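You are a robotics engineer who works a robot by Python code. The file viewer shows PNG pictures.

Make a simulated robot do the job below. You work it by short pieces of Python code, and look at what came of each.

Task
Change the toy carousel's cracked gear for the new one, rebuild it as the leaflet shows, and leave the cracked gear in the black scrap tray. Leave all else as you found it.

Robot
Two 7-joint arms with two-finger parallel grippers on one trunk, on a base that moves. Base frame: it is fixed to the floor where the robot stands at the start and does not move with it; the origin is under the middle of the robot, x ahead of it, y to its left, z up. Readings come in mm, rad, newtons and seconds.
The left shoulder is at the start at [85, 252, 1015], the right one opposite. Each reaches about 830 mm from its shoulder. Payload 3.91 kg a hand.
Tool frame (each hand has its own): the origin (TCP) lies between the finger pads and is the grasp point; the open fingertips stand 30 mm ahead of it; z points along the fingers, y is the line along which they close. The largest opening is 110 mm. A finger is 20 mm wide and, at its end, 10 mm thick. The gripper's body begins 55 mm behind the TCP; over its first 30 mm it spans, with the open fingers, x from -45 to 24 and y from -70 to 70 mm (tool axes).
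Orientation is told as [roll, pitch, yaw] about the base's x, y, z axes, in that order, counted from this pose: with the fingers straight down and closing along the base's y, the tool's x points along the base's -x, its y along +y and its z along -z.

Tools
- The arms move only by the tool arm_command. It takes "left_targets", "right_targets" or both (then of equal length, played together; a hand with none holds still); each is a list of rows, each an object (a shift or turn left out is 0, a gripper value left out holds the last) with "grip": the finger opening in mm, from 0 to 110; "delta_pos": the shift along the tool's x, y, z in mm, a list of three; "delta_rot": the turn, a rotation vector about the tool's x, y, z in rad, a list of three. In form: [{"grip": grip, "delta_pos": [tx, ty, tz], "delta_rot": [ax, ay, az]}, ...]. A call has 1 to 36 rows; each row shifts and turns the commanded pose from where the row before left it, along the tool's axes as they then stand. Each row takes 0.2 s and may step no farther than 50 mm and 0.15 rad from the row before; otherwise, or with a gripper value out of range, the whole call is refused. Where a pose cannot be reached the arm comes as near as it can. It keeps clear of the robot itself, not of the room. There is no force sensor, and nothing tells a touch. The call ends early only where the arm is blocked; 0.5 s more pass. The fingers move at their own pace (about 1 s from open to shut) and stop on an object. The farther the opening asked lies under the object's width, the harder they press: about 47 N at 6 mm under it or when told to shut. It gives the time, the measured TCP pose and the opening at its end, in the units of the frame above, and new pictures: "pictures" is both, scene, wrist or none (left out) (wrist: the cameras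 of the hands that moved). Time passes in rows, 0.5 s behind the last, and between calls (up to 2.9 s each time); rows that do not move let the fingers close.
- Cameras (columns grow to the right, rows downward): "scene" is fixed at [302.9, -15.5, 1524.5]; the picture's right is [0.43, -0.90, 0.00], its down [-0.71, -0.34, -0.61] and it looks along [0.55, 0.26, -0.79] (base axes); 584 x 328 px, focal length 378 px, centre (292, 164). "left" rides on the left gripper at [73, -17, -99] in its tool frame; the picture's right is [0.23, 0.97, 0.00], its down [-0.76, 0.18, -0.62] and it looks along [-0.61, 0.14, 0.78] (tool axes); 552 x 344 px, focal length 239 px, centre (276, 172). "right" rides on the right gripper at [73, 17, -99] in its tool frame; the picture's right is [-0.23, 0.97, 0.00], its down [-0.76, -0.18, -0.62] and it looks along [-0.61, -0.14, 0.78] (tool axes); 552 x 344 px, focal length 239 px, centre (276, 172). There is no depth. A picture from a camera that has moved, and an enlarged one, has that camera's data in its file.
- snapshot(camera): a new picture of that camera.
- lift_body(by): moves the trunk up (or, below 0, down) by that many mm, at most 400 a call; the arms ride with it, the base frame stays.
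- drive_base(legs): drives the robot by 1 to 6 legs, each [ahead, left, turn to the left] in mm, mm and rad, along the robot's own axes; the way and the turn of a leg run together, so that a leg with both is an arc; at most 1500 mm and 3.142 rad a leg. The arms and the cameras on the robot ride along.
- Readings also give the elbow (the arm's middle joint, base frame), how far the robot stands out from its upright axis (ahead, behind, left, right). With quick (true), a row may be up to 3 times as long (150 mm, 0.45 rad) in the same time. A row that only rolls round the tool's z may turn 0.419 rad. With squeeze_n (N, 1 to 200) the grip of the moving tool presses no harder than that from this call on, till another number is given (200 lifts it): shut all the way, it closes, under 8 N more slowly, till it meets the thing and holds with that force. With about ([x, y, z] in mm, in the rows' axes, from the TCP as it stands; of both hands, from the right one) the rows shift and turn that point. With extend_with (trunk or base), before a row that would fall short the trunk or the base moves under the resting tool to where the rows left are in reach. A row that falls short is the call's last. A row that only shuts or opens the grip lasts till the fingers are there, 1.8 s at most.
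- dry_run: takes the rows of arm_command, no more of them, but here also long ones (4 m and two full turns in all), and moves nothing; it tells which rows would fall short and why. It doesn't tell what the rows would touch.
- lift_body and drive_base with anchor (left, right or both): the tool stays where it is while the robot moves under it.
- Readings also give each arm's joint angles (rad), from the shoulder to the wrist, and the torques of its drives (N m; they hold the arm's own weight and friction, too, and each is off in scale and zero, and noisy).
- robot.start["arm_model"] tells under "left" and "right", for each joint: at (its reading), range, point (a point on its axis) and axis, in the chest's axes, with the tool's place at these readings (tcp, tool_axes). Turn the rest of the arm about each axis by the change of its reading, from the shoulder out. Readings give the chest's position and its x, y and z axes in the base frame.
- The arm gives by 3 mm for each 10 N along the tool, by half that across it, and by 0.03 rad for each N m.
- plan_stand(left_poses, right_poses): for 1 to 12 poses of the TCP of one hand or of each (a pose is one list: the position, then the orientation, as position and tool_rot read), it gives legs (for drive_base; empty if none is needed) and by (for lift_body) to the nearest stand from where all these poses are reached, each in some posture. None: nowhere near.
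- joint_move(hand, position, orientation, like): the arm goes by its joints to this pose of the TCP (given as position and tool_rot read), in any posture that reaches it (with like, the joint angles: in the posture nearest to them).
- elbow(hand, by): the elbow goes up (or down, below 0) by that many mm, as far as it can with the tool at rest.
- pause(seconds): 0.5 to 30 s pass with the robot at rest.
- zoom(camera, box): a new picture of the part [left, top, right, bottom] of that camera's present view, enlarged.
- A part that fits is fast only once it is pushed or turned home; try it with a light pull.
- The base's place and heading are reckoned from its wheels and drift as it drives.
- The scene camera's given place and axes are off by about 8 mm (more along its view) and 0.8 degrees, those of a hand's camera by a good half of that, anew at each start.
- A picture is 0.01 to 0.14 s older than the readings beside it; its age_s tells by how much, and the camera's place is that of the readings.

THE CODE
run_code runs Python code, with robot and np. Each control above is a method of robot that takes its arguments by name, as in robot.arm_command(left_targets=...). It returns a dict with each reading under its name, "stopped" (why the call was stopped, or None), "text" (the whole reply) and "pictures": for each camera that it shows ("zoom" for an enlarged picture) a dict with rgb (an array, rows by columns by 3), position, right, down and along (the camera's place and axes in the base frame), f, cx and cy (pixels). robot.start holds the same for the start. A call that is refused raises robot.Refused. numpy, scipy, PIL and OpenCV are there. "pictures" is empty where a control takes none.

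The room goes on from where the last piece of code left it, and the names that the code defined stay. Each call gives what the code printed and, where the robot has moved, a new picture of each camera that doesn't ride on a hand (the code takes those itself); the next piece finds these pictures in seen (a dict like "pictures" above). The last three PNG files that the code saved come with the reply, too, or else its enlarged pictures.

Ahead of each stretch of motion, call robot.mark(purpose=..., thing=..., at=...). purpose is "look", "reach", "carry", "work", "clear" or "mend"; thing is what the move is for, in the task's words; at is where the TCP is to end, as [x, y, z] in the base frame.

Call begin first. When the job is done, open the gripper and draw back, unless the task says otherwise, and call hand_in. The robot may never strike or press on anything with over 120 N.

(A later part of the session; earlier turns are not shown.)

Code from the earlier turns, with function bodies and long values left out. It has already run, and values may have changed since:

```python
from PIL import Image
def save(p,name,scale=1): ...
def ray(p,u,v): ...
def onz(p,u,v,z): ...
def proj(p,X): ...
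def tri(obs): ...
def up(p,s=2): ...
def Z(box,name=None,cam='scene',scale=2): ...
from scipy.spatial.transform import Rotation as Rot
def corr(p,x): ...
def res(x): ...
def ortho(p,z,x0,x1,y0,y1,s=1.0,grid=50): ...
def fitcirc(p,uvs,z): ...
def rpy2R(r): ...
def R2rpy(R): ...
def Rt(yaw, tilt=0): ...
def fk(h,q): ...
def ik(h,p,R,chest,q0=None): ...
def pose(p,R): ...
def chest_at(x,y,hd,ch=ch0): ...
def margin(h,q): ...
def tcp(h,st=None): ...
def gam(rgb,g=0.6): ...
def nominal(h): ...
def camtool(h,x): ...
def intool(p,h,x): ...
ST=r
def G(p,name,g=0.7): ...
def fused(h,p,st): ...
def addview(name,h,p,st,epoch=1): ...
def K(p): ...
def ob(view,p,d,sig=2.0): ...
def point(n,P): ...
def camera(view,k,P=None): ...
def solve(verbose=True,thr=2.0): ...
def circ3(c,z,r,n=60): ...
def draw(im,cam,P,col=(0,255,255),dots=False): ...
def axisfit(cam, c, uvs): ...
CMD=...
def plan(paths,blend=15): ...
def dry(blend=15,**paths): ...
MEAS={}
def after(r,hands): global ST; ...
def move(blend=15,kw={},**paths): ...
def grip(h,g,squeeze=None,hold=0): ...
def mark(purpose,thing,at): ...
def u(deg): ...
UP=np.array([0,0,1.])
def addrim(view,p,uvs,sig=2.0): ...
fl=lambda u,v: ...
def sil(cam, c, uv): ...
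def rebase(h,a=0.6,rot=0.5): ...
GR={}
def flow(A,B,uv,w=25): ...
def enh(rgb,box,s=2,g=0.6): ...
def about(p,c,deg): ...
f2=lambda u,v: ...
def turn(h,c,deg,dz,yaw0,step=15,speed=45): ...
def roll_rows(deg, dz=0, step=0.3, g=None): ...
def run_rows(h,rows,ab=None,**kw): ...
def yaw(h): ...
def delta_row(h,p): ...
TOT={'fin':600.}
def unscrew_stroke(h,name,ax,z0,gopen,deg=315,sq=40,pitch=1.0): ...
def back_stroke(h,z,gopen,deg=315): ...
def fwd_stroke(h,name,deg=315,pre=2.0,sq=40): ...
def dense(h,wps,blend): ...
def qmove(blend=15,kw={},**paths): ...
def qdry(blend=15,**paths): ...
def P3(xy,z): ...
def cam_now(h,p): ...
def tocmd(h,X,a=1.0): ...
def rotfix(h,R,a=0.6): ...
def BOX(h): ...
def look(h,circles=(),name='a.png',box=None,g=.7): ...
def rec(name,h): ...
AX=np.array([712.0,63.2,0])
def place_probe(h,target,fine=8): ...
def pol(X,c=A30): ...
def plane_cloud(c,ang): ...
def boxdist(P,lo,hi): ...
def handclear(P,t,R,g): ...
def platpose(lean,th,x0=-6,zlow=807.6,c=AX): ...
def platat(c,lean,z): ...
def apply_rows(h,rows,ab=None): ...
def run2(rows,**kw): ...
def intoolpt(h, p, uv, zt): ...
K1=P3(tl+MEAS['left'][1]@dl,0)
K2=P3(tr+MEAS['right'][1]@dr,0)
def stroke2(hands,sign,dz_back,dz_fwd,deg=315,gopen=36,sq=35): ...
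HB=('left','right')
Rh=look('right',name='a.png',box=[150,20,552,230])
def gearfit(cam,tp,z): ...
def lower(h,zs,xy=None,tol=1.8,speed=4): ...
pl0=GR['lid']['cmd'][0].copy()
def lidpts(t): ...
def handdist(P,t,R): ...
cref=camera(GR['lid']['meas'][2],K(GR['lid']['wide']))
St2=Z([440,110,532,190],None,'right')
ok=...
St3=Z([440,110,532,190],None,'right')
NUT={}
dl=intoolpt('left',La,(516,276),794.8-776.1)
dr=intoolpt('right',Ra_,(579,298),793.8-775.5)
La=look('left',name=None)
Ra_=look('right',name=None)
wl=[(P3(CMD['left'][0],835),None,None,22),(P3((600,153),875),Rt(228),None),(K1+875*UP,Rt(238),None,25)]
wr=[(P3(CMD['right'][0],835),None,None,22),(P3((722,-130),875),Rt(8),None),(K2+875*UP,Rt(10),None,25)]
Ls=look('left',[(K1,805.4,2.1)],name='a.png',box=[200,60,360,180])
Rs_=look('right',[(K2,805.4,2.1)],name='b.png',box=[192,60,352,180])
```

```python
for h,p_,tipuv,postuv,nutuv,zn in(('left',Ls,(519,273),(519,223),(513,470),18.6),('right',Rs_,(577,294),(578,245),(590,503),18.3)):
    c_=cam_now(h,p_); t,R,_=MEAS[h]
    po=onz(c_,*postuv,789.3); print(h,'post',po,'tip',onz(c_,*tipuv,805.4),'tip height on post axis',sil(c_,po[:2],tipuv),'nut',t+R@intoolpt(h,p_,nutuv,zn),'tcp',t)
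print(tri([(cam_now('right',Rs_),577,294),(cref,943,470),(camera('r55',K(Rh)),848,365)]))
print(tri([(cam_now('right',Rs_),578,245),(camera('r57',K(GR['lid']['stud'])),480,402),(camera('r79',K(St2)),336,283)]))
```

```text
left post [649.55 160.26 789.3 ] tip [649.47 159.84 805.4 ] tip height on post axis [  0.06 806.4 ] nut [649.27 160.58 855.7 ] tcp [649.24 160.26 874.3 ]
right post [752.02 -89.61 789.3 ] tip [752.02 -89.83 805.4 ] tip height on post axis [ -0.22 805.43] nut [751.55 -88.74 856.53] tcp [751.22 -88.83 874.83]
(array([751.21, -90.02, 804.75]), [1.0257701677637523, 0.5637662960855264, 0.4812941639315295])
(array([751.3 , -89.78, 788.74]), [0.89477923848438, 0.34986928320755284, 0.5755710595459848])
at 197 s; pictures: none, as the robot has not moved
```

```python
xyL=CMD['left'][0][:2]+[0.25,-0.4]; xyR=CMD['right'][0][:2]+[0.45,-0.95]
move(left=[(P3(xyL,846),None,None,14),(P3(xyL,837.5),None,None,3)],right=[(P3(xyR,845),None,None,14),(P3(xyR,836.5),None,None,3)],blend=0)
La=look('left',name=None);Ra_=look('right',name=None)
Image.fromarray(gam(np.vstack([La['rgb'],Ra_['rgb']]),.7)).save('a.png')
```

```text
l87 t=198.6 at [650.7  160.17 837.07] err [-0.55 -0.48 -0.43] mrad [ 2.78  0.25 -3.23] grip 26.7 q [ 2.46  0.49 -1.86  1.93 -1.39  1.35  2.71] tau [16.6   0.38  7.18 -0.89 -0.18 -0.34  0.17]
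r87 t=198.6 at [750.84 -90.33 836.75] err [-0.53  0.53  0.25] mrad [ 1.24 -4.09 -0.65] grip 25.0 q [ 2.22  0.31 -1.59  1.16 -1.54  1.57 -2.78] tau [21.32 -0.87  6.07 -0.97 -0.09  0.05  0.07]
at 199 s; pictures: scene, a.png
```

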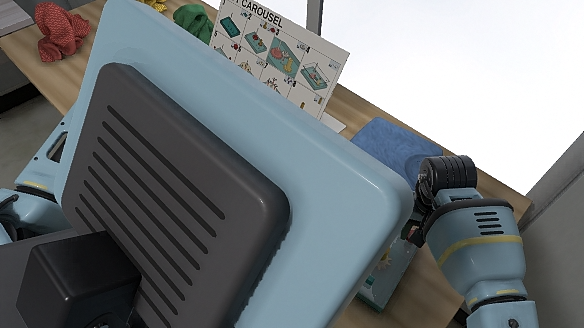

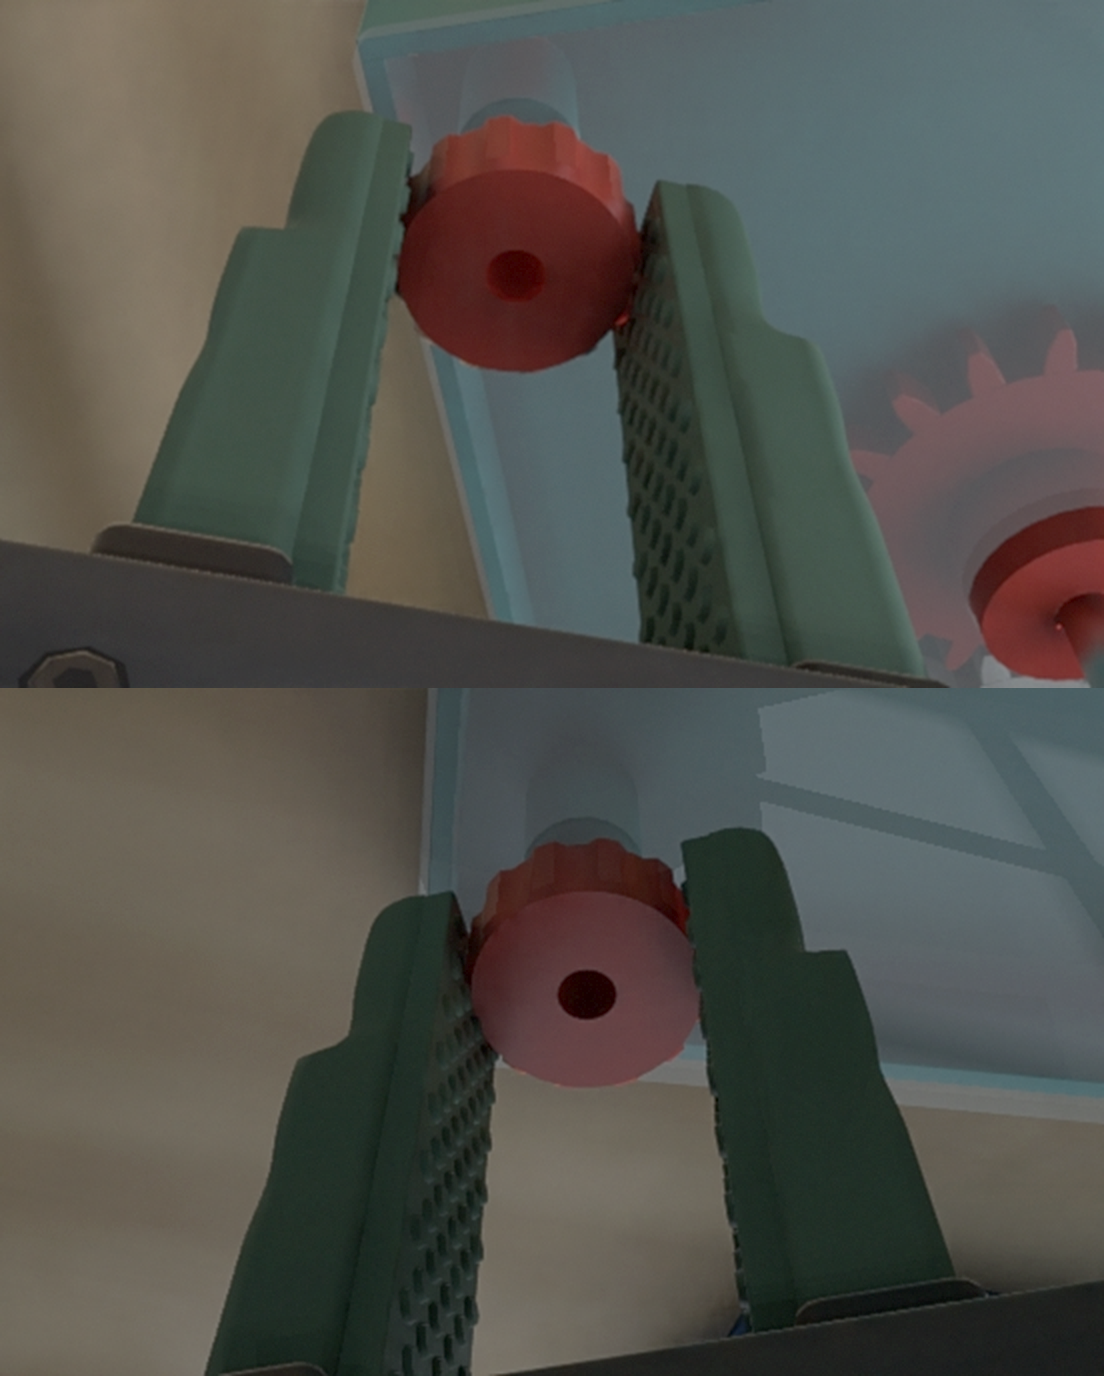

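```python
mark('work','red thumb nuts',K1+828*UP)
move(left=[(P3(xyL,830.8),None,None,3)],right=[(P3(xyR,829.7),None,None,3)])
La0=look('left',name=None);Ra0=look('right',name=None)
run2({h:roll_rows(-312,-0.9,step=0.3) for h in HB}); TOT['kin']=312.
La=look('left',name=None);Ra_=look('right',name=None)
Image.fromarray(gam(np.vstack([La0['rgb'],Ra0['rgb']]),.7)).save('a.png')
Image.fromarray(gam(np.vstack([La['rgb'],Ra_['rgb']]),.7)).save('b.png')
```

```text
l88 t=199.6 at [650.45 160.07 831.99] err [-0.8  -0.57  1.19] mrad [ 1.65  2.55 -3.07] grip 26.7 q [ 2.46  0.48 -1.88  1.93 -1.39  1.32  2.71] tau [15.78  0.11  6.23 -0.64 -0.46 -0.68  0.25]
r88 t=199.6 at [751.57 -89.82 831.17] err [0.19 1.04 1.47] mrad [ 0.13 -1.22 -0.88] grip 25.0 q [ 2.2   0.31 -1.59  1.15 -1.54  1.56 -2.79] tau [20.49 -1.49  5.45 -0.18  0.1   0.04  0.09]
l89 t=204.1 at [651.08 161.01 831.31] err [-0.17  0.37  1.41] mrad [-0.65  2.12  0.42] grip 26.7 q [ 2.3   0.52 -1.69  1.93 -1.5   1.48 -2.71] tau [14.55  0.38  6.21  1.21  0.17 -0.69  0.14]
r89 t=204.1 at [751.8  -90.08 831.74] err [0.42 0.79 2.94] mrad [-2.19 -2.16 -2.68] grip 25.0 q [ 2.24  0.3  -1.67  1.15 -1.49  1.52  2.66] tau [18.52 -1.46  4.78 -0.84  0.   -0.12  0.14]
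at 204 s; pictures: scene, a.png, b.png
```

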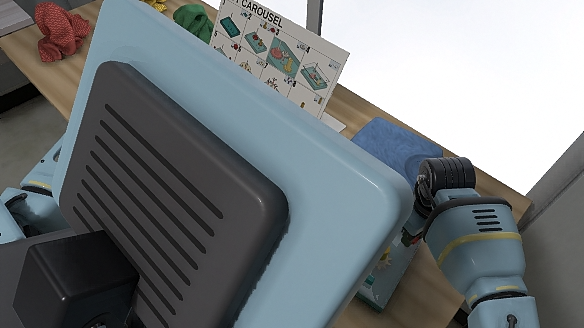

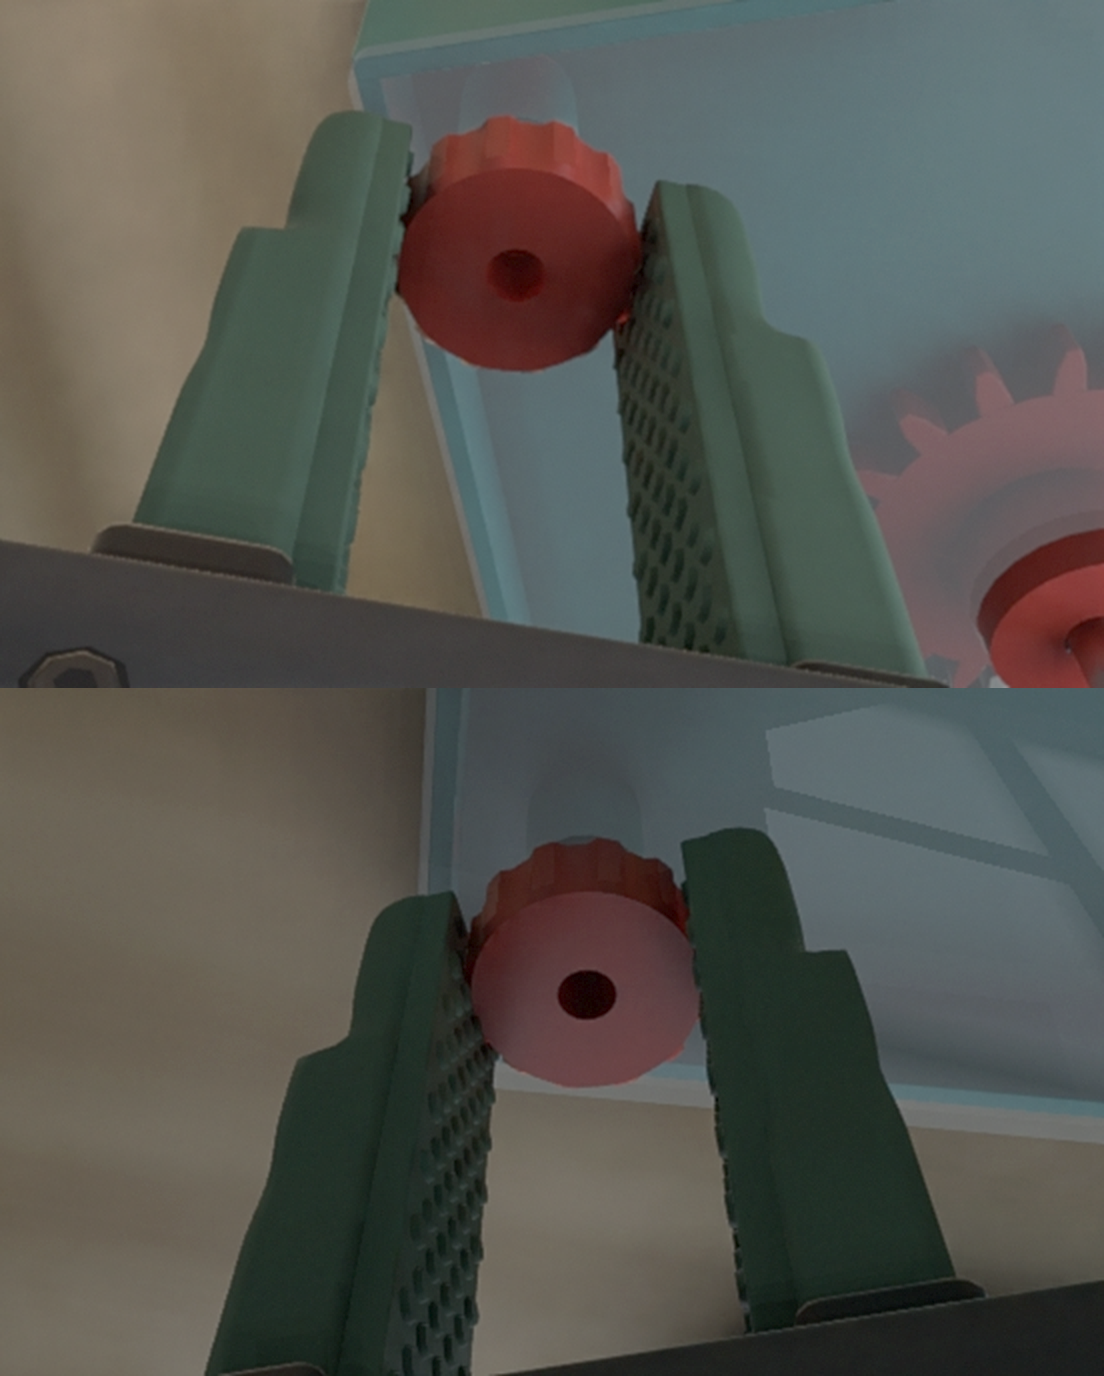

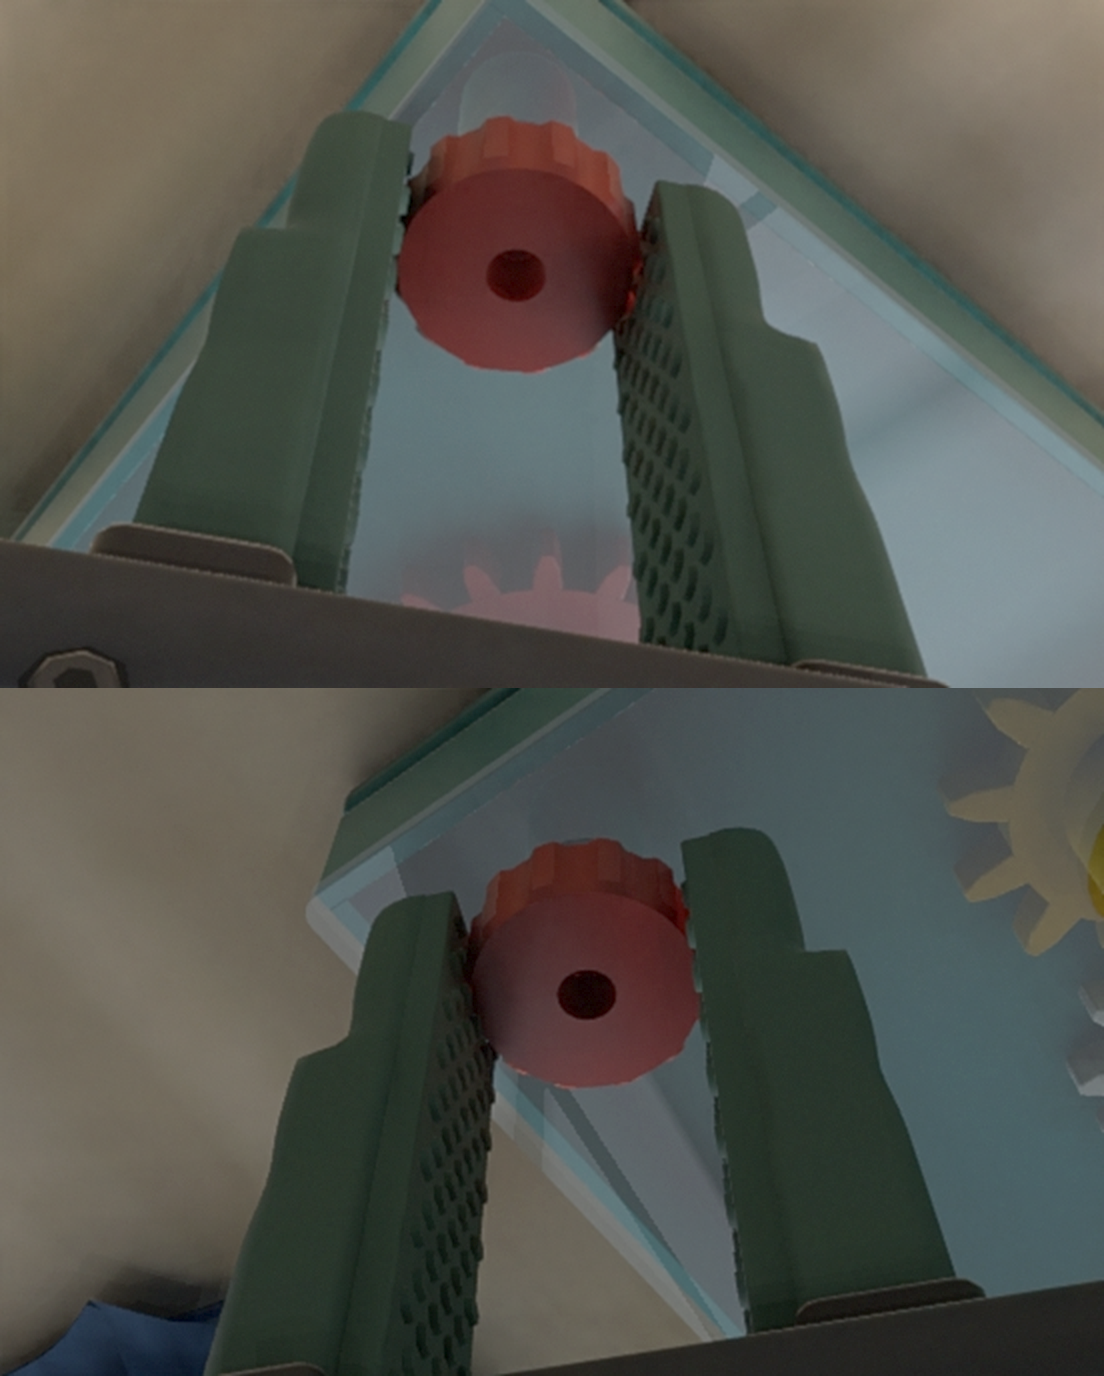

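```python
stroke2(HB,-1,{'left':0.9,'right':1.3},{'left':-1.6,'right':-1.7},deg=312); TOT['kin']+=312
stroke2(HB,-1,{'left':0.7,'right':0.8},{'left':-1.6,'right':-1.7},deg=312); TOT['kin']+=312
La=look('left',name=None);Ra_=look('right',name=None)
Image.fromarray(gam(np.vstack([La['rgb'],Ra_['rgb']]),.7)).save('b.png')
```

```text
l90 t=212.3 at [650.64 159.75 829.11] err [-0.61 -0.89 -0.09] mrad [-4.17 -3.08  2.93] grip 26.5 q [ 2.29  0.52 -1.69  1.94 -1.51  1.47 -2.71] tau [15.93  0.62  6.58  0.78 -0.17 -0.24  0.21]
r90 t=212.3 at [752.16 -91.01 829.83] err [ 0.78 -0.15  1.43] mrad [1.64 2.99 0.29] grip 25.0 q [ 2.24  0.3  -1.67  1.14 -1.48  1.52  2.65] tau [19.37 -1.11  5.67 -0.96  0.08 -0.02  0.14]
l91 t=221.0 at [649.92 161.02 827.29] err [-1.33  0.37 -1.01] mrad [-1.72 -2.52  2.58] grip 25.3 q [ 2.27  0.52 -1.68  1.94 -1.52  1.49 -2.7 ] tau [16.76  0.75  7.36  0.42 -0.16 -0.19  0.22]
r91 t=221.0 at [752.27 -90.74 829.77] err [0.89 0.12 2.27] mrad [-1.65  1.89  5.04] grip 25.0 q [ 2.24  0.3  -1.67  1.14 -1.49  1.52  2.64] tau [20.87 -1.54  6.02 -1.39 -0.15 -0.04  0.06]
at 221 s; pictures: scene, b.png
```

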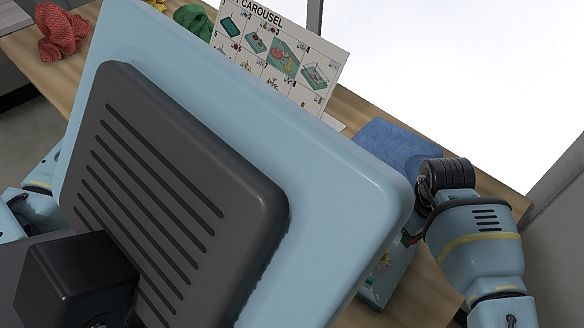

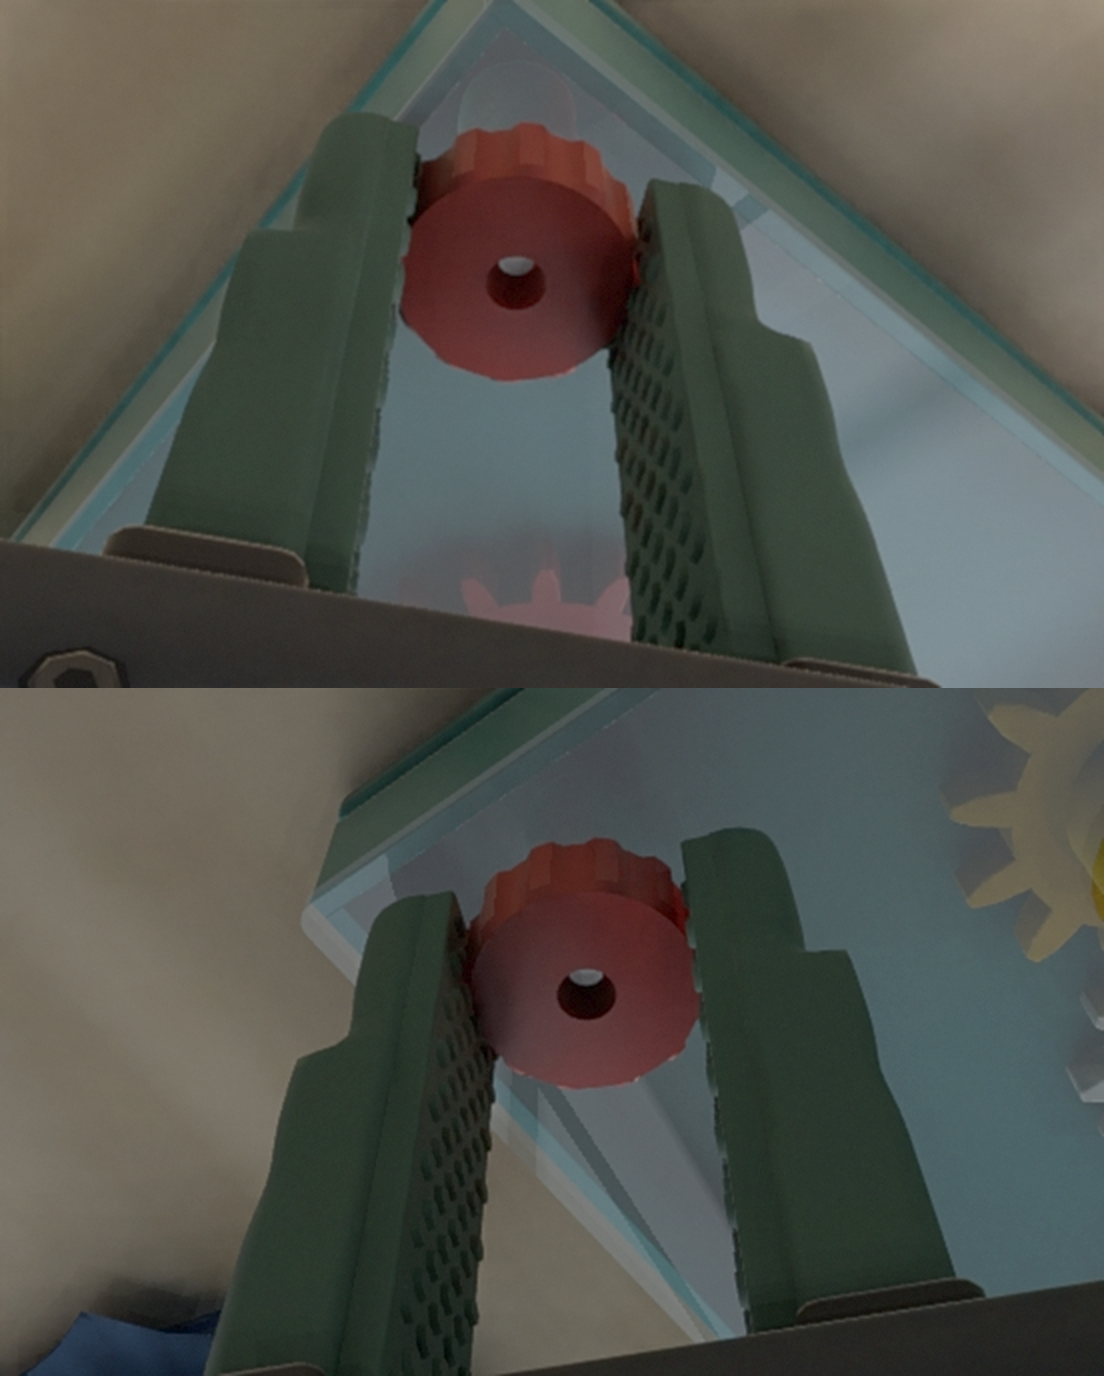

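```python
stroke2(HB,-1,{'left':0.9,'right':0.3},{'left':-1.1,'right':-1.2},deg=312); TOT['kin']+=312
La=look('left',name=None);Ra_=look('right',name=None)
Image.fromarray(gam(np.vstack([La['rgb'],Ra_['rgb']]),.7)).save('b.png')
```

```text
l92 t=229.1 at [650.89 159.5  827.75] err [-0.36 -1.14 -0.35] mrad [-1.43  1.04  3.36] grip 25.3 q [ 2.29  0.52 -1.68  1.93 -1.5   1.48 -2.71] tau [16.05  0.4   6.51  0.28 -0.27 -0.07  0.14]
r92 t=229.1 at [751.35 -91.32 827.49] err [-0.03 -0.45  0.89] mrad [0.67 2.66 2.8 ] grip 25.0 q [ 2.25  0.3  -1.69  1.14 -1.47  1.51  2.65] tau [21.32 -1.53  5.57 -1.55 -0.18  0.09  0.15]
at 229 s; pictures: scene, b.png
```

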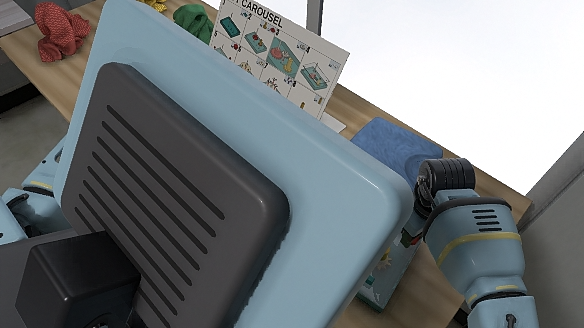

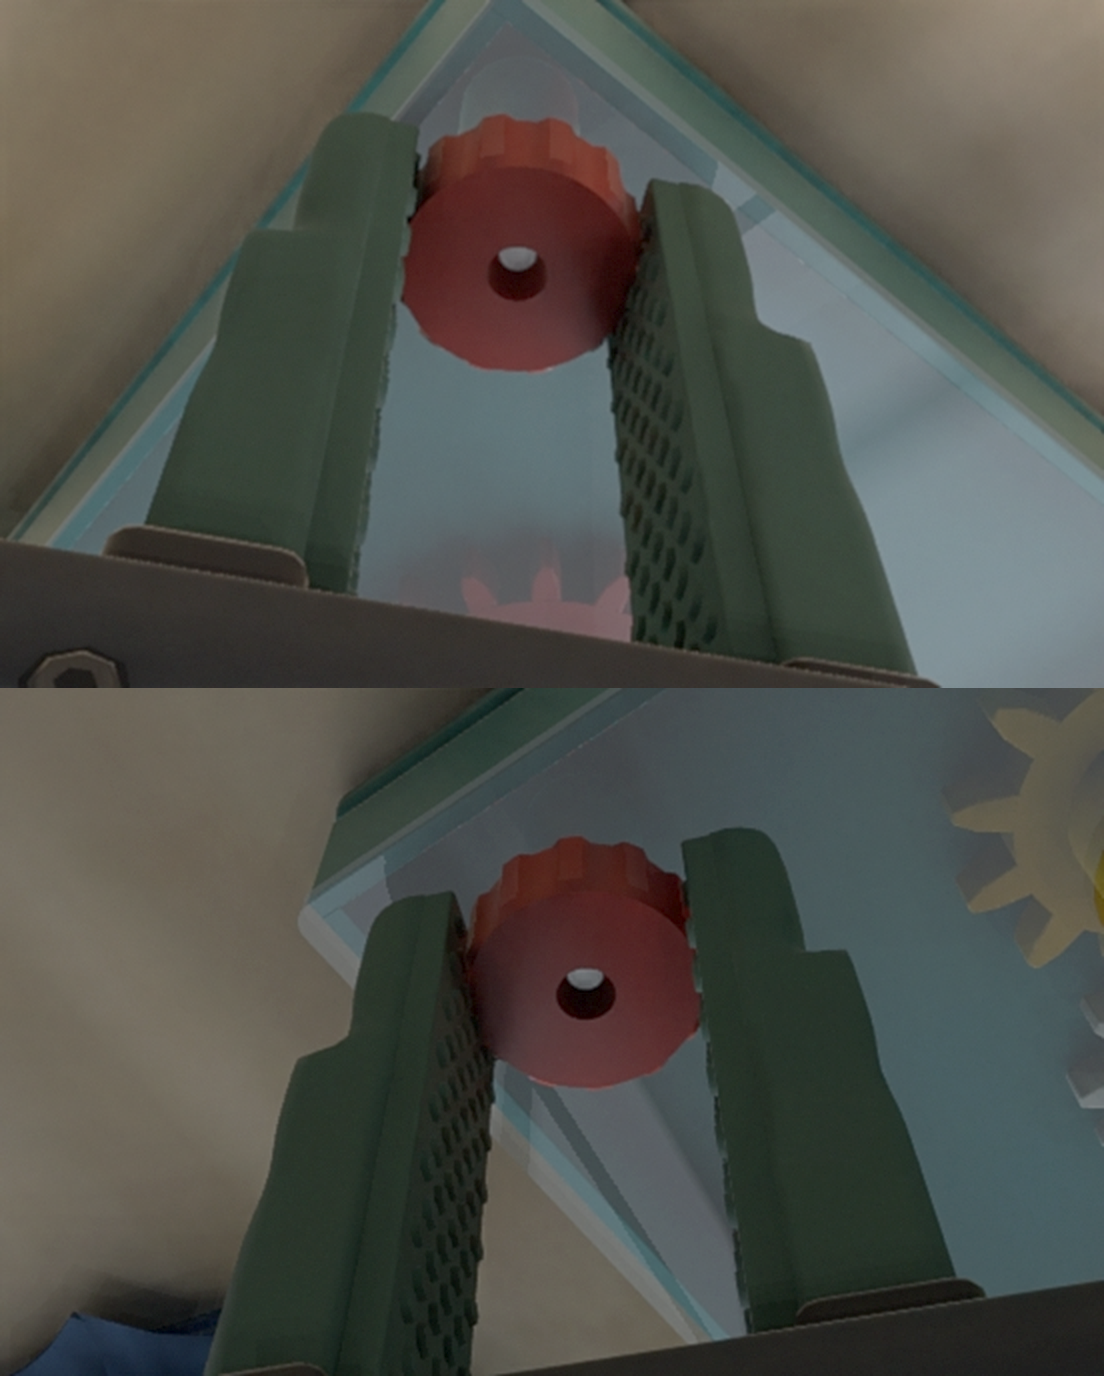

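```python
run2({h:[dict(grip=36.)]+roll_rows(300,0.2,step=0.41)+[dict(grip=0.)]+roll_rows(-70,-0.5,step=0.3) for h in HB},squeeze_n=35)
ANG={h:70. for h in HB}
def twist(h): return (0.19-ST[h+'_joint torques'][6]) if h=='left' else (ST[h+'_joint torques'][6]-0.08)
def tighten(hands,goal=0.33,maxang=300):
    act=list(hands)
    while act:
        act=[h for h in act if twist(h)<goal and ANG[h]<maxang]
        if not act: break
        st={h:(24. if twist(h)<0.12 else 10.) for h in act}
        run2({h:[dict(delta_rot=[0,0,float(np.radians(st[h])/3)],delta_pos=[0,0,float(st[h]/360/3)])]*3 for h in act})
        for h in act: ANG[h]+=st[h]
        print('   ',{h:(ANG[h],round(twist(h),2)) for h in hands})
print({h:twist(h) for h in HB})
tighten(HB,maxang=240)
La=look('left',name=None);Ra_=look('right',name=None)
Image.fromarray(gam(np.vstack([La['rgb'],Ra_['rgb']]),.7)).save('b.png')
```

```text
l93 t=235.0 at [649.93 160.6  827.7 ] err [-1.32 -0.04 -0.1 ] mrad [-2.28 -0.36  0.24] grip 26.4 q [ 2.38  0.5  -1.8   1.94 -1.45  1.38  1.3 ] tau [16.73  0.11  7.37 -0.75 -0.41 -0.71  0.14]
r93 t=235.0 at [751.5  -89.41 827.3 ] err [0.13 1.45 1.  ] mrad [-0.3  -1.08 -1.06] grip 26.6 q [ 2.2   0.3  -1.6   1.14 -1.54  1.55 -1.36] tau [21.89 -0.15  6.05 -2.09 -0.43  0.12  0.  ]
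{'left': 0.04999999999999999, 'right': -0.08}
l94 t=235.9 at [649.36 160.63 827.36] err [-1.89 -0.01 -0.37] mrad [-0.14  1.38 -0.9 ] grip 26.4 q [ 2.36  0.5  -1.77  1.94 -1.46  1.41  0.88] tau [16.95  1.    7.83 -0.63 -0.6  -0.5   0.13]
r94 t=235.9 at [751.5  -89.67 827.32] err [0.13 1.19 1.09] mrad [ 0.61 -1.01  4.49] grip 26.6 q [ 2.2   0.31 -1.6   1.15 -1.55  1.55 -0.94] tau [21.04  0.7   6.01 -1.57 -0.52  0.38  0.11]
    {'left': (94.0, 0.06), 'right': (94.0, 0.03)}
l95 t=237.0 at [649.9  160.82 827.75] err [-1.35  0.17  0.09] mrad [2.57 0.35 3.25] grip 26.4 q [ 2.37  0.5  -1.77  1.94 -1.46  1.41  0.47] tau [16.96  1.07  7.83 -0.94 -0.61 -0.73  0.15]
r95 t=237.0 at [752.   -89.58 827.17] err [0.63 1.28 1.01] mrad [ 1.96 -2.76 -2.2 ] grip 26.6 q [ 2.22  0.31 -1.63  1.15 -1.52  1.54 -0.52] tau [20.51  0.1   5.78 -1.35  0.04  0.6   0.13]
    {'left': (118.0, 0.04), 'right': (118.0, 0.05)}
l96 t=238.0 at [650.3  161.27 826.54] err [-0.95  0.63 -1.06] mrad [ 2.85 -0.26  2.73] grip 26.4 q [ 2.37  0.5  -1.76  1.94 -1.46  1.43  0.05] tau [17.35  0.51  7.95 -0.07 -0.29 -0.97  0.16]
r96 t=238.0 at [751.42 -89.56 827.46] err [0.04 1.3  1.36] mrad [ 0.86 -4.75  4.32] grip 26.6 q [ 2.23  0.31 -1.63  1.16 -1.52  1.54 -0.1 ] tau [21.17 -0.06  5.77 -1.29 -0.2   0.43  0.14]
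    {'left': (142.0, 0.03), 'right': (142.0, 0.06)}
l97 t=238.9 at [650.91 161.23 827.21] err [-0.34  0.58 -0.33] mrad [ 3.74 -3.24  1.73] grip 26.4 q [ 2.34  0.51 -1.74  1.94 -1.48  1.45 -0.37] tau [16.69 -0.02  8.02 -0.18 -0.45 -0.9   0.15]
r97 t=238.9 at [752.4  -89.43 827.96] err [1.02 1.43 1.93] mrad [-1.44 -5.45  4.25] grip 26.6 q [ 2.23  0.31 -1.63  1.16 -1.52  1.54  0.32] tau [20.95 -0.27  5.74 -1.29 -0.04  0.61  0.1 ]
    {'left': (166.0, 0.04), 'right': (166.0, 0.02)}
l98 t=239.8 at [651.69 160.62 826.43] err [ 0.44 -0.02 -1.04] mrad [ 1.41 -3.05  5.25] grip 26.4 q [ 2.34  0.51 -1.73  1.94 -1.48  1.45 -0.78] tau [16.7   0.56  8.21  0.05 -0.4  -1.01  0.17]
r98 t=239.8 at [751.76 -91.35 827.34] err [ 0.38 -0.49  1.38] mrad [-1.38 -4.17  4.97] grip 26.6 q [ 2.23  0.31 -1.63  1.15 -1.52  1.54  0.73] tau [20.75 -0.27  5.72 -1.72  0.02  0.67  0.24]
    {'left': (190.0, 0.02), 'right': (190.0, 0.16)}
l99 t=240.7 at [651.07 161.03 827.48] err [-0.18  0.38  0.08] mrad [-0.09 -3.28  9.19] grip 26.4 q [ 2.31  0.51 -1.72  1.94 -1.5   1.45 -1.2 ] tau [16.44 -0.45  7.03  1.13  0.38 -0.31  0.03]
r99 t=240.7 at [751.94 -90.82 827.48] err [0.56 0.04 1.54] mrad [-1.84 -7.34 10.85] grip 26.6 q [ 2.21  0.31 -1.63  1.15 -1.52  1.53  0.9 ] tau [20.03 -0.7   5.6  -1.62  0.05  0.51  0.22]
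    {'left': (214.0, 0.16), 'right': (200.0, 0.14)}
l100 t=241.5 at [650.93 160.16 826.92] err [-0.32 -0.49 -0.45] mrad [ 0.03 -5.99 14.75] grip 26.4 q [ 2.31  0.51 -1.71  1.94 -1.5   1.46 -1.36] tau [16.3  -0.12  7.74  1.13  0.13 -0.55 -0.13]
r100 t=241.5 at [751.47 -91.45 826.93] err [ 0.09 -0.59  1.02] mrad [-5.63 -6.36 13.51] grip 26.7 q [ 2.22  0.31 -1.63  1.15 -1.52  1.54  1.08] tau [20.93 -2.01  6.05 -1.02  0.27 -0.13  0.39]
    {'left': (224.0, 0.32), 'right': (210.0, 0.31)}
l101 t=242.6 at [650.85 160.2  826.69] err [-0.4  -0.44 -0.66] mrad [-0.16 -1.33 12.45] grip 26.8 q [ 2.3   0.52 -1.7   1.94 -1.5   1.47 -1.54] tau [17.02  0.88  7.39  0.46 -0.27 -0.23 -0.06]
r101 t=242.6 at [751.52 -90.65 827.29] err [0.14 0.21 1.41] mrad [ 0.28 -0.79  9.68] grip 26.7 q [ 2.21  0.31 -1.63  1.15 -1.52  1.54  1.25] tau [21.03 -1.61  6.06 -1.69 -0.25 -0.02  0.27]
    {'left': (234.0, 0.25), 'right': (220.0, 0.19)}
l102 t=243.6 at [650.63 160.59 827.16] err [-0.62 -0.05 -0.15] mrad [-0.03 -2.49  6.56] grip 26.3 q [ 2.29  0.52 -1.69  1.94 -1.51  1.47 -1.72] tau [16.93  0.7   7.25  0.04 -0.06 -0.13  0.13]
r102 t=243.6 at [751.13 -91.07 827.51] err [-0.25 -0.21  1.65] mrad [-0.95  0.24  7.18] grip 26.0 q [ 2.21  0.31 -1.63  1.15 -1.52  1.54  1.43] tau [21.03 -1.39  5.89 -1.2  -0.16  0.04  0.13]
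    {'left': (244.0, 0.06), 'right': (230.0, 0.05)}
r103 t=244.7 at [751.89 -91.19 827.13] err [ 0.51 -0.33  1.34] mrad [-0.39 -1.82 19.73] grip 25.0 q [ 2.21  0.31 -1.63  1.15 -1.52  1.54  1.83] tau [21.19 -1.24  5.85 -1.89 -0.14  0.14  0.61]
    {'left': (244.0, -0.07), 'right': (254.0, 0.53)}
at 245 s; pictures: scene, b.png
```

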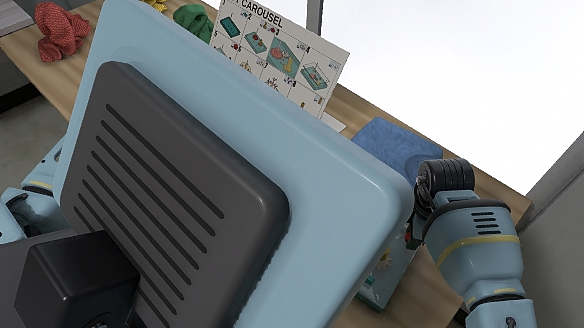

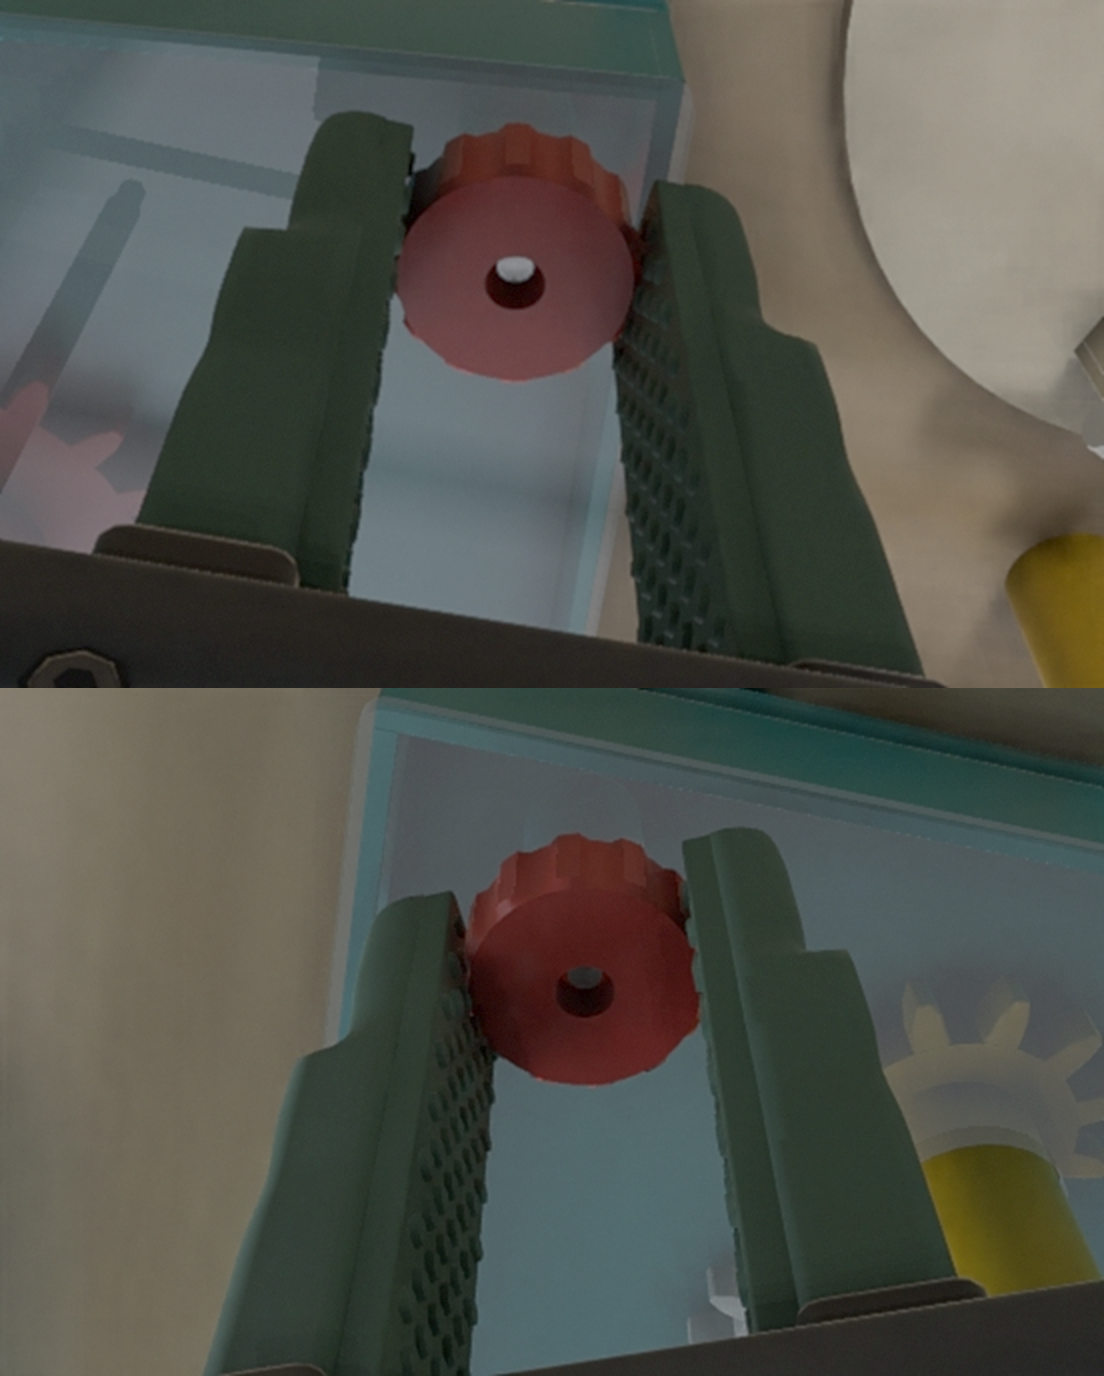

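```python
for st in(12,8,5):
    run_rows('left',[dict(delta_rot=[0,0,float(np.radians(st)/2)])]*2); ANG['left']+=st; print(ANG,twist('left'))
    if twist('left')>0.4: break
La=look('left',name='a.png')
```

```text
l104 t=245.7 at [650.08 160.11 826.98] err [-1.17 -0.53 -0.34] mrad [-1.7  -2.04 14.25] grip 24.9 q [ 2.3   0.52 -1.7   1.94 -1.5   1.47 -1.93] tau [17.04  0.82  7.34  0.52 -0.28 -0.13  0.01]
{'left': 256.0, 'right': 254.0} 0.18
l105 t=246.5 at [649.86 159.74 827.22] err [-1.39 -0.9  -0.1 ] mrad [ 1.06 -0.44 18.08] grip 25.0 q [ 2.29  0.52 -1.69  1.94 -1.5   1.48 -2.06] tau [16.7   1.16  7.39  0.72 -0.32 -0.15 -0.2 ]
{'left': 264.0, 'right': 254.0} 0.39
l106 t=247.1 at [650.52 160.01 826.8 ] err [-0.73 -0.63 -0.52] mrad [-0.47 -0.76 20.77] grip 25.0 q [ 2.29  0.52 -1.69  1.94 -1.5   1.48 -2.15] tau [16.48  0.96  7.43  0.44 -0.18 -0.05 -0.31]
{'left': 269.0, 'right': 254.0} 0.5
at 247 s; pictures: scene, a.png
```

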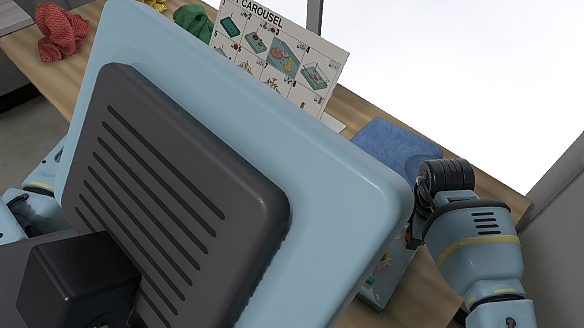

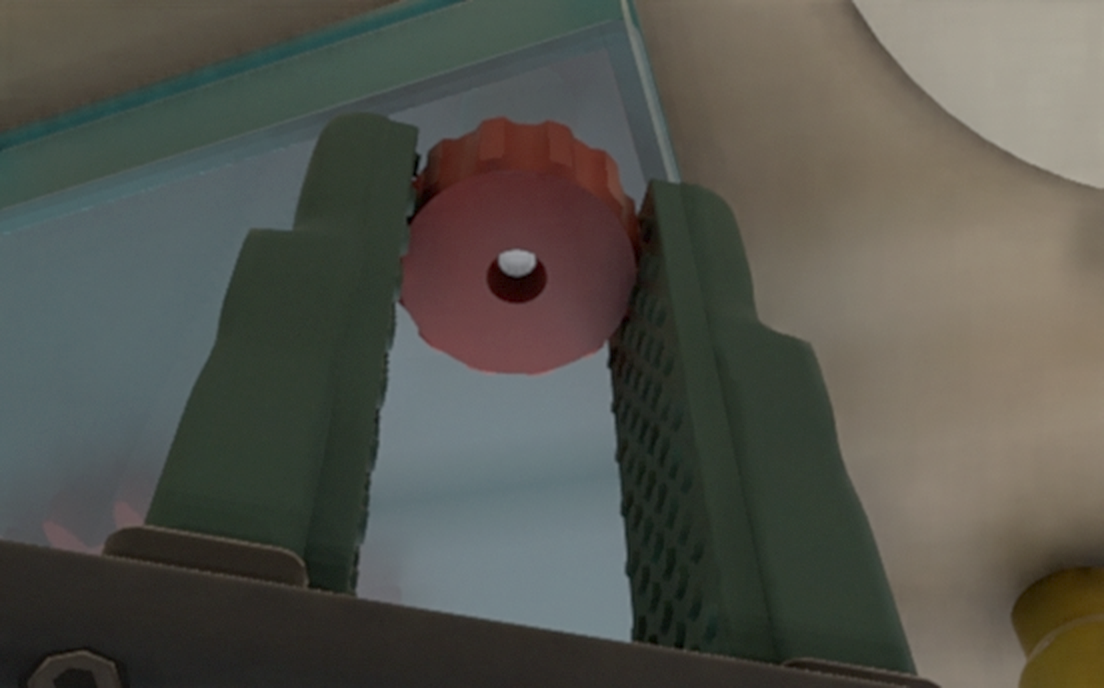

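```python
mark('clear','red thumb nuts',K1+880*UP)
run2({h:[dict(grip=37.)] for h in HB})
La=look('left',name=None);Ra_=look('right',name=None)
Image.fromarray(gam(np.vstack([La['rgb'],Ra_['rgb']]),.7)).save('b.png')
print(yaw('left'),yaw('right'))
CMD['left'][1]=Rot.from_rotvec([0,0,0.003]).as_matrix()@CMD['left'][1]
CMD['left'][0]+=[-0.5,-0.2,-0.4]; CMD['right'][0]+=[0.3,0.2,1.0]
tPP,RPP=GR['plat_park']['open'][1][0].copy(),Rt(100,-30); tPP[2]=798.9
wl=[(P3(CMD['left'][0],865),None,None,22),(P3((640,240),905),Rt(40,-10),36),(tPP-110*RPP[:,2],Rt(95,-28),36),(tPP-60*RPP[:,2],RPP,36,25)]
wr=[(P3(CMD['right'][0],865),None,None,22),(AX-165*u(85)+935*UP,Rt(85,45),110)]
qdry(left=wl,right=wr)
```

```text
l107 t=247.7 at [650.4  159.84 826.9 ] err [-0.85 -0.8  -0.42] mrad [-1.22 -0.69  2.22] grip 37.3 q [ 2.29  0.52 -1.69  1.94 -1.51  1.48 -2.17] tau [16.69  1.3   7.29  0.15 -0.12 -0.15  0.16]
r107 t=247.7 at [751.89 -91.59 827.5 ] err [ 0.51 -0.73  1.71] mrad [-2.45 -2.5   5.68] grip 37.5 q [ 2.22  0.31 -1.63  1.15 -1.52  1.54  1.85] tau [21.26 -0.97  5.95 -1.25 -0.14 -0.01  0.14]
-43.000000000000085 103.99999999999977
14 rows: every row is in reach
at 248 s; pictures: scene, b.png
```

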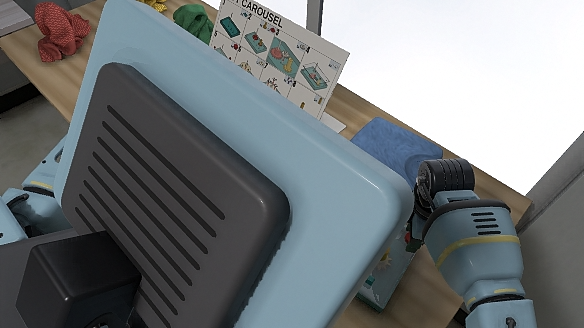

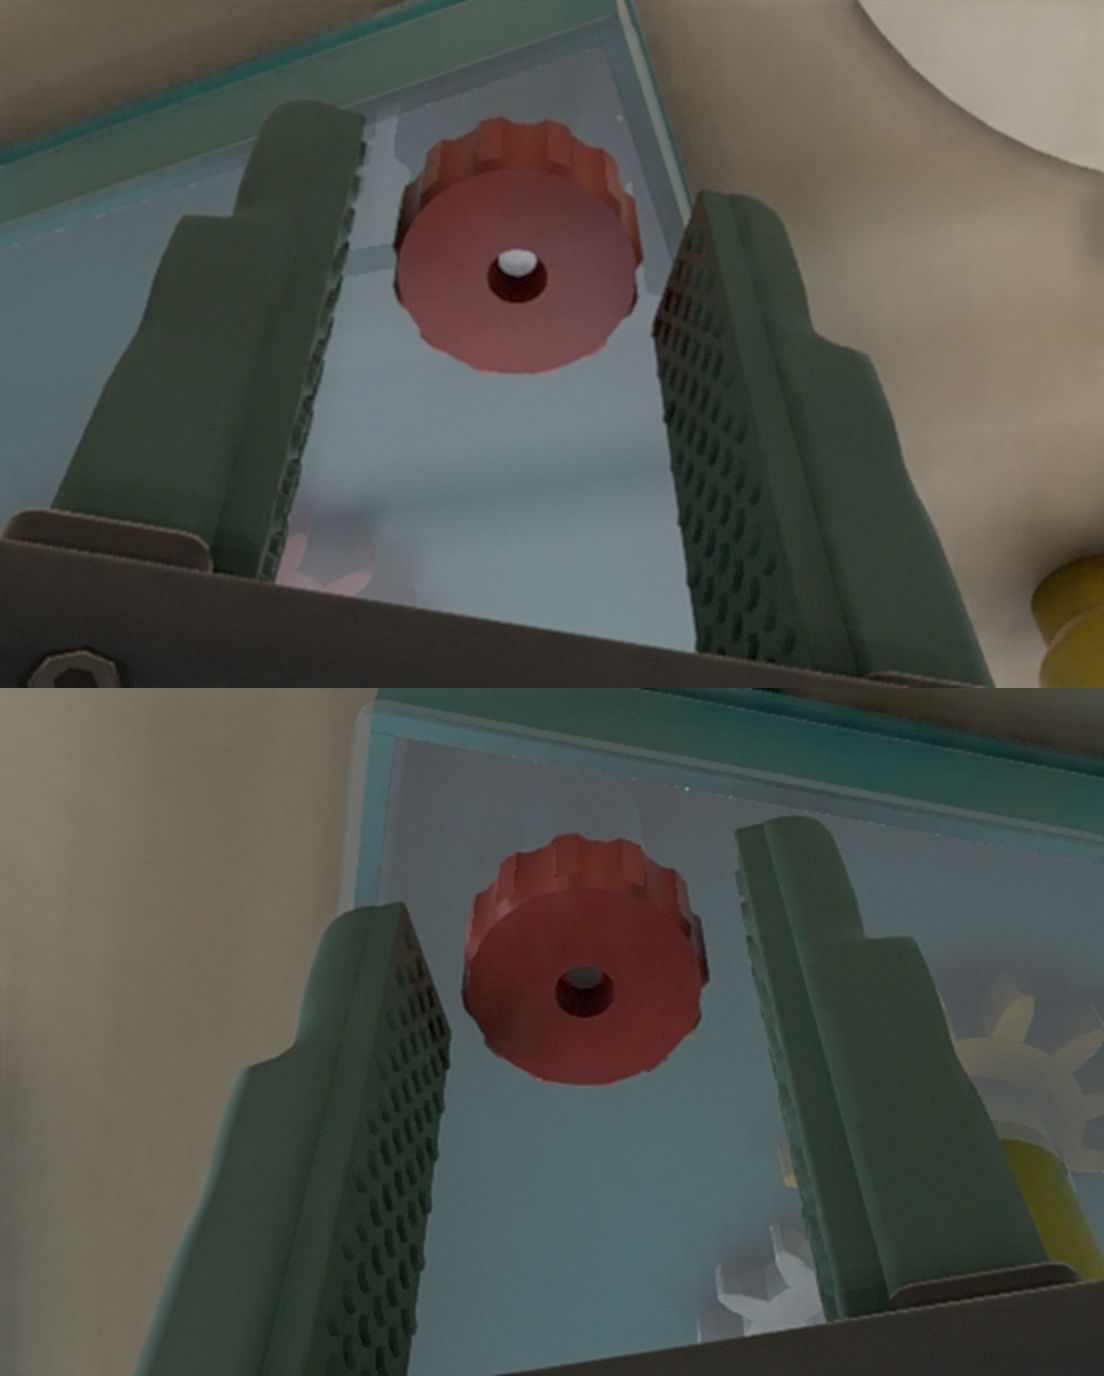

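```python
mark('reach','platform with its planes',tPP)
qmove(left=wl,right=wr)
PC=tPP+RPP@[-6,0,30]; print(PC)
Lp=look('left',[(PC,789.3,13.5),(PC,789.3,4.6),(PC,765,74.3)],name='a.png',box=[130,0,420,220])
Rv=Z([130,0,430,225],None,'right'); Image.fromarray(gam(Rv['rgb'],.7)[::-1,::-1]).save('b.png'); VR=MEAS['right'][2]
```

```text
l108 t=251.1 at [637.88 318.48 851.28] err [-0.96 -0.08  0.42] mrad [-0.99  0.19 -1.59] grip 36.1 q [ 2.31  1.37 -1.71  2.41 -1.53  1.02 -0.06] tau [ 9.7   0.32  6.39  0.79 -0.08 -0.65  0.15]
r108 t=251.1 at [ 697.74 -101.28  935.52] err [ 0.12 -0.11  0.52] mrad [-1.18 -3.73  7.2 ] grip 109.9 q [ 2.11  0.66 -1.28  1.33 -0.98  1.44  2.03] tau [18.84 -0.99  6.79  0.02  0.49 -0.36  0.12]
[645.75 279.36 769.92]
at 251 s; pictures: scene, a.png, b.png
```

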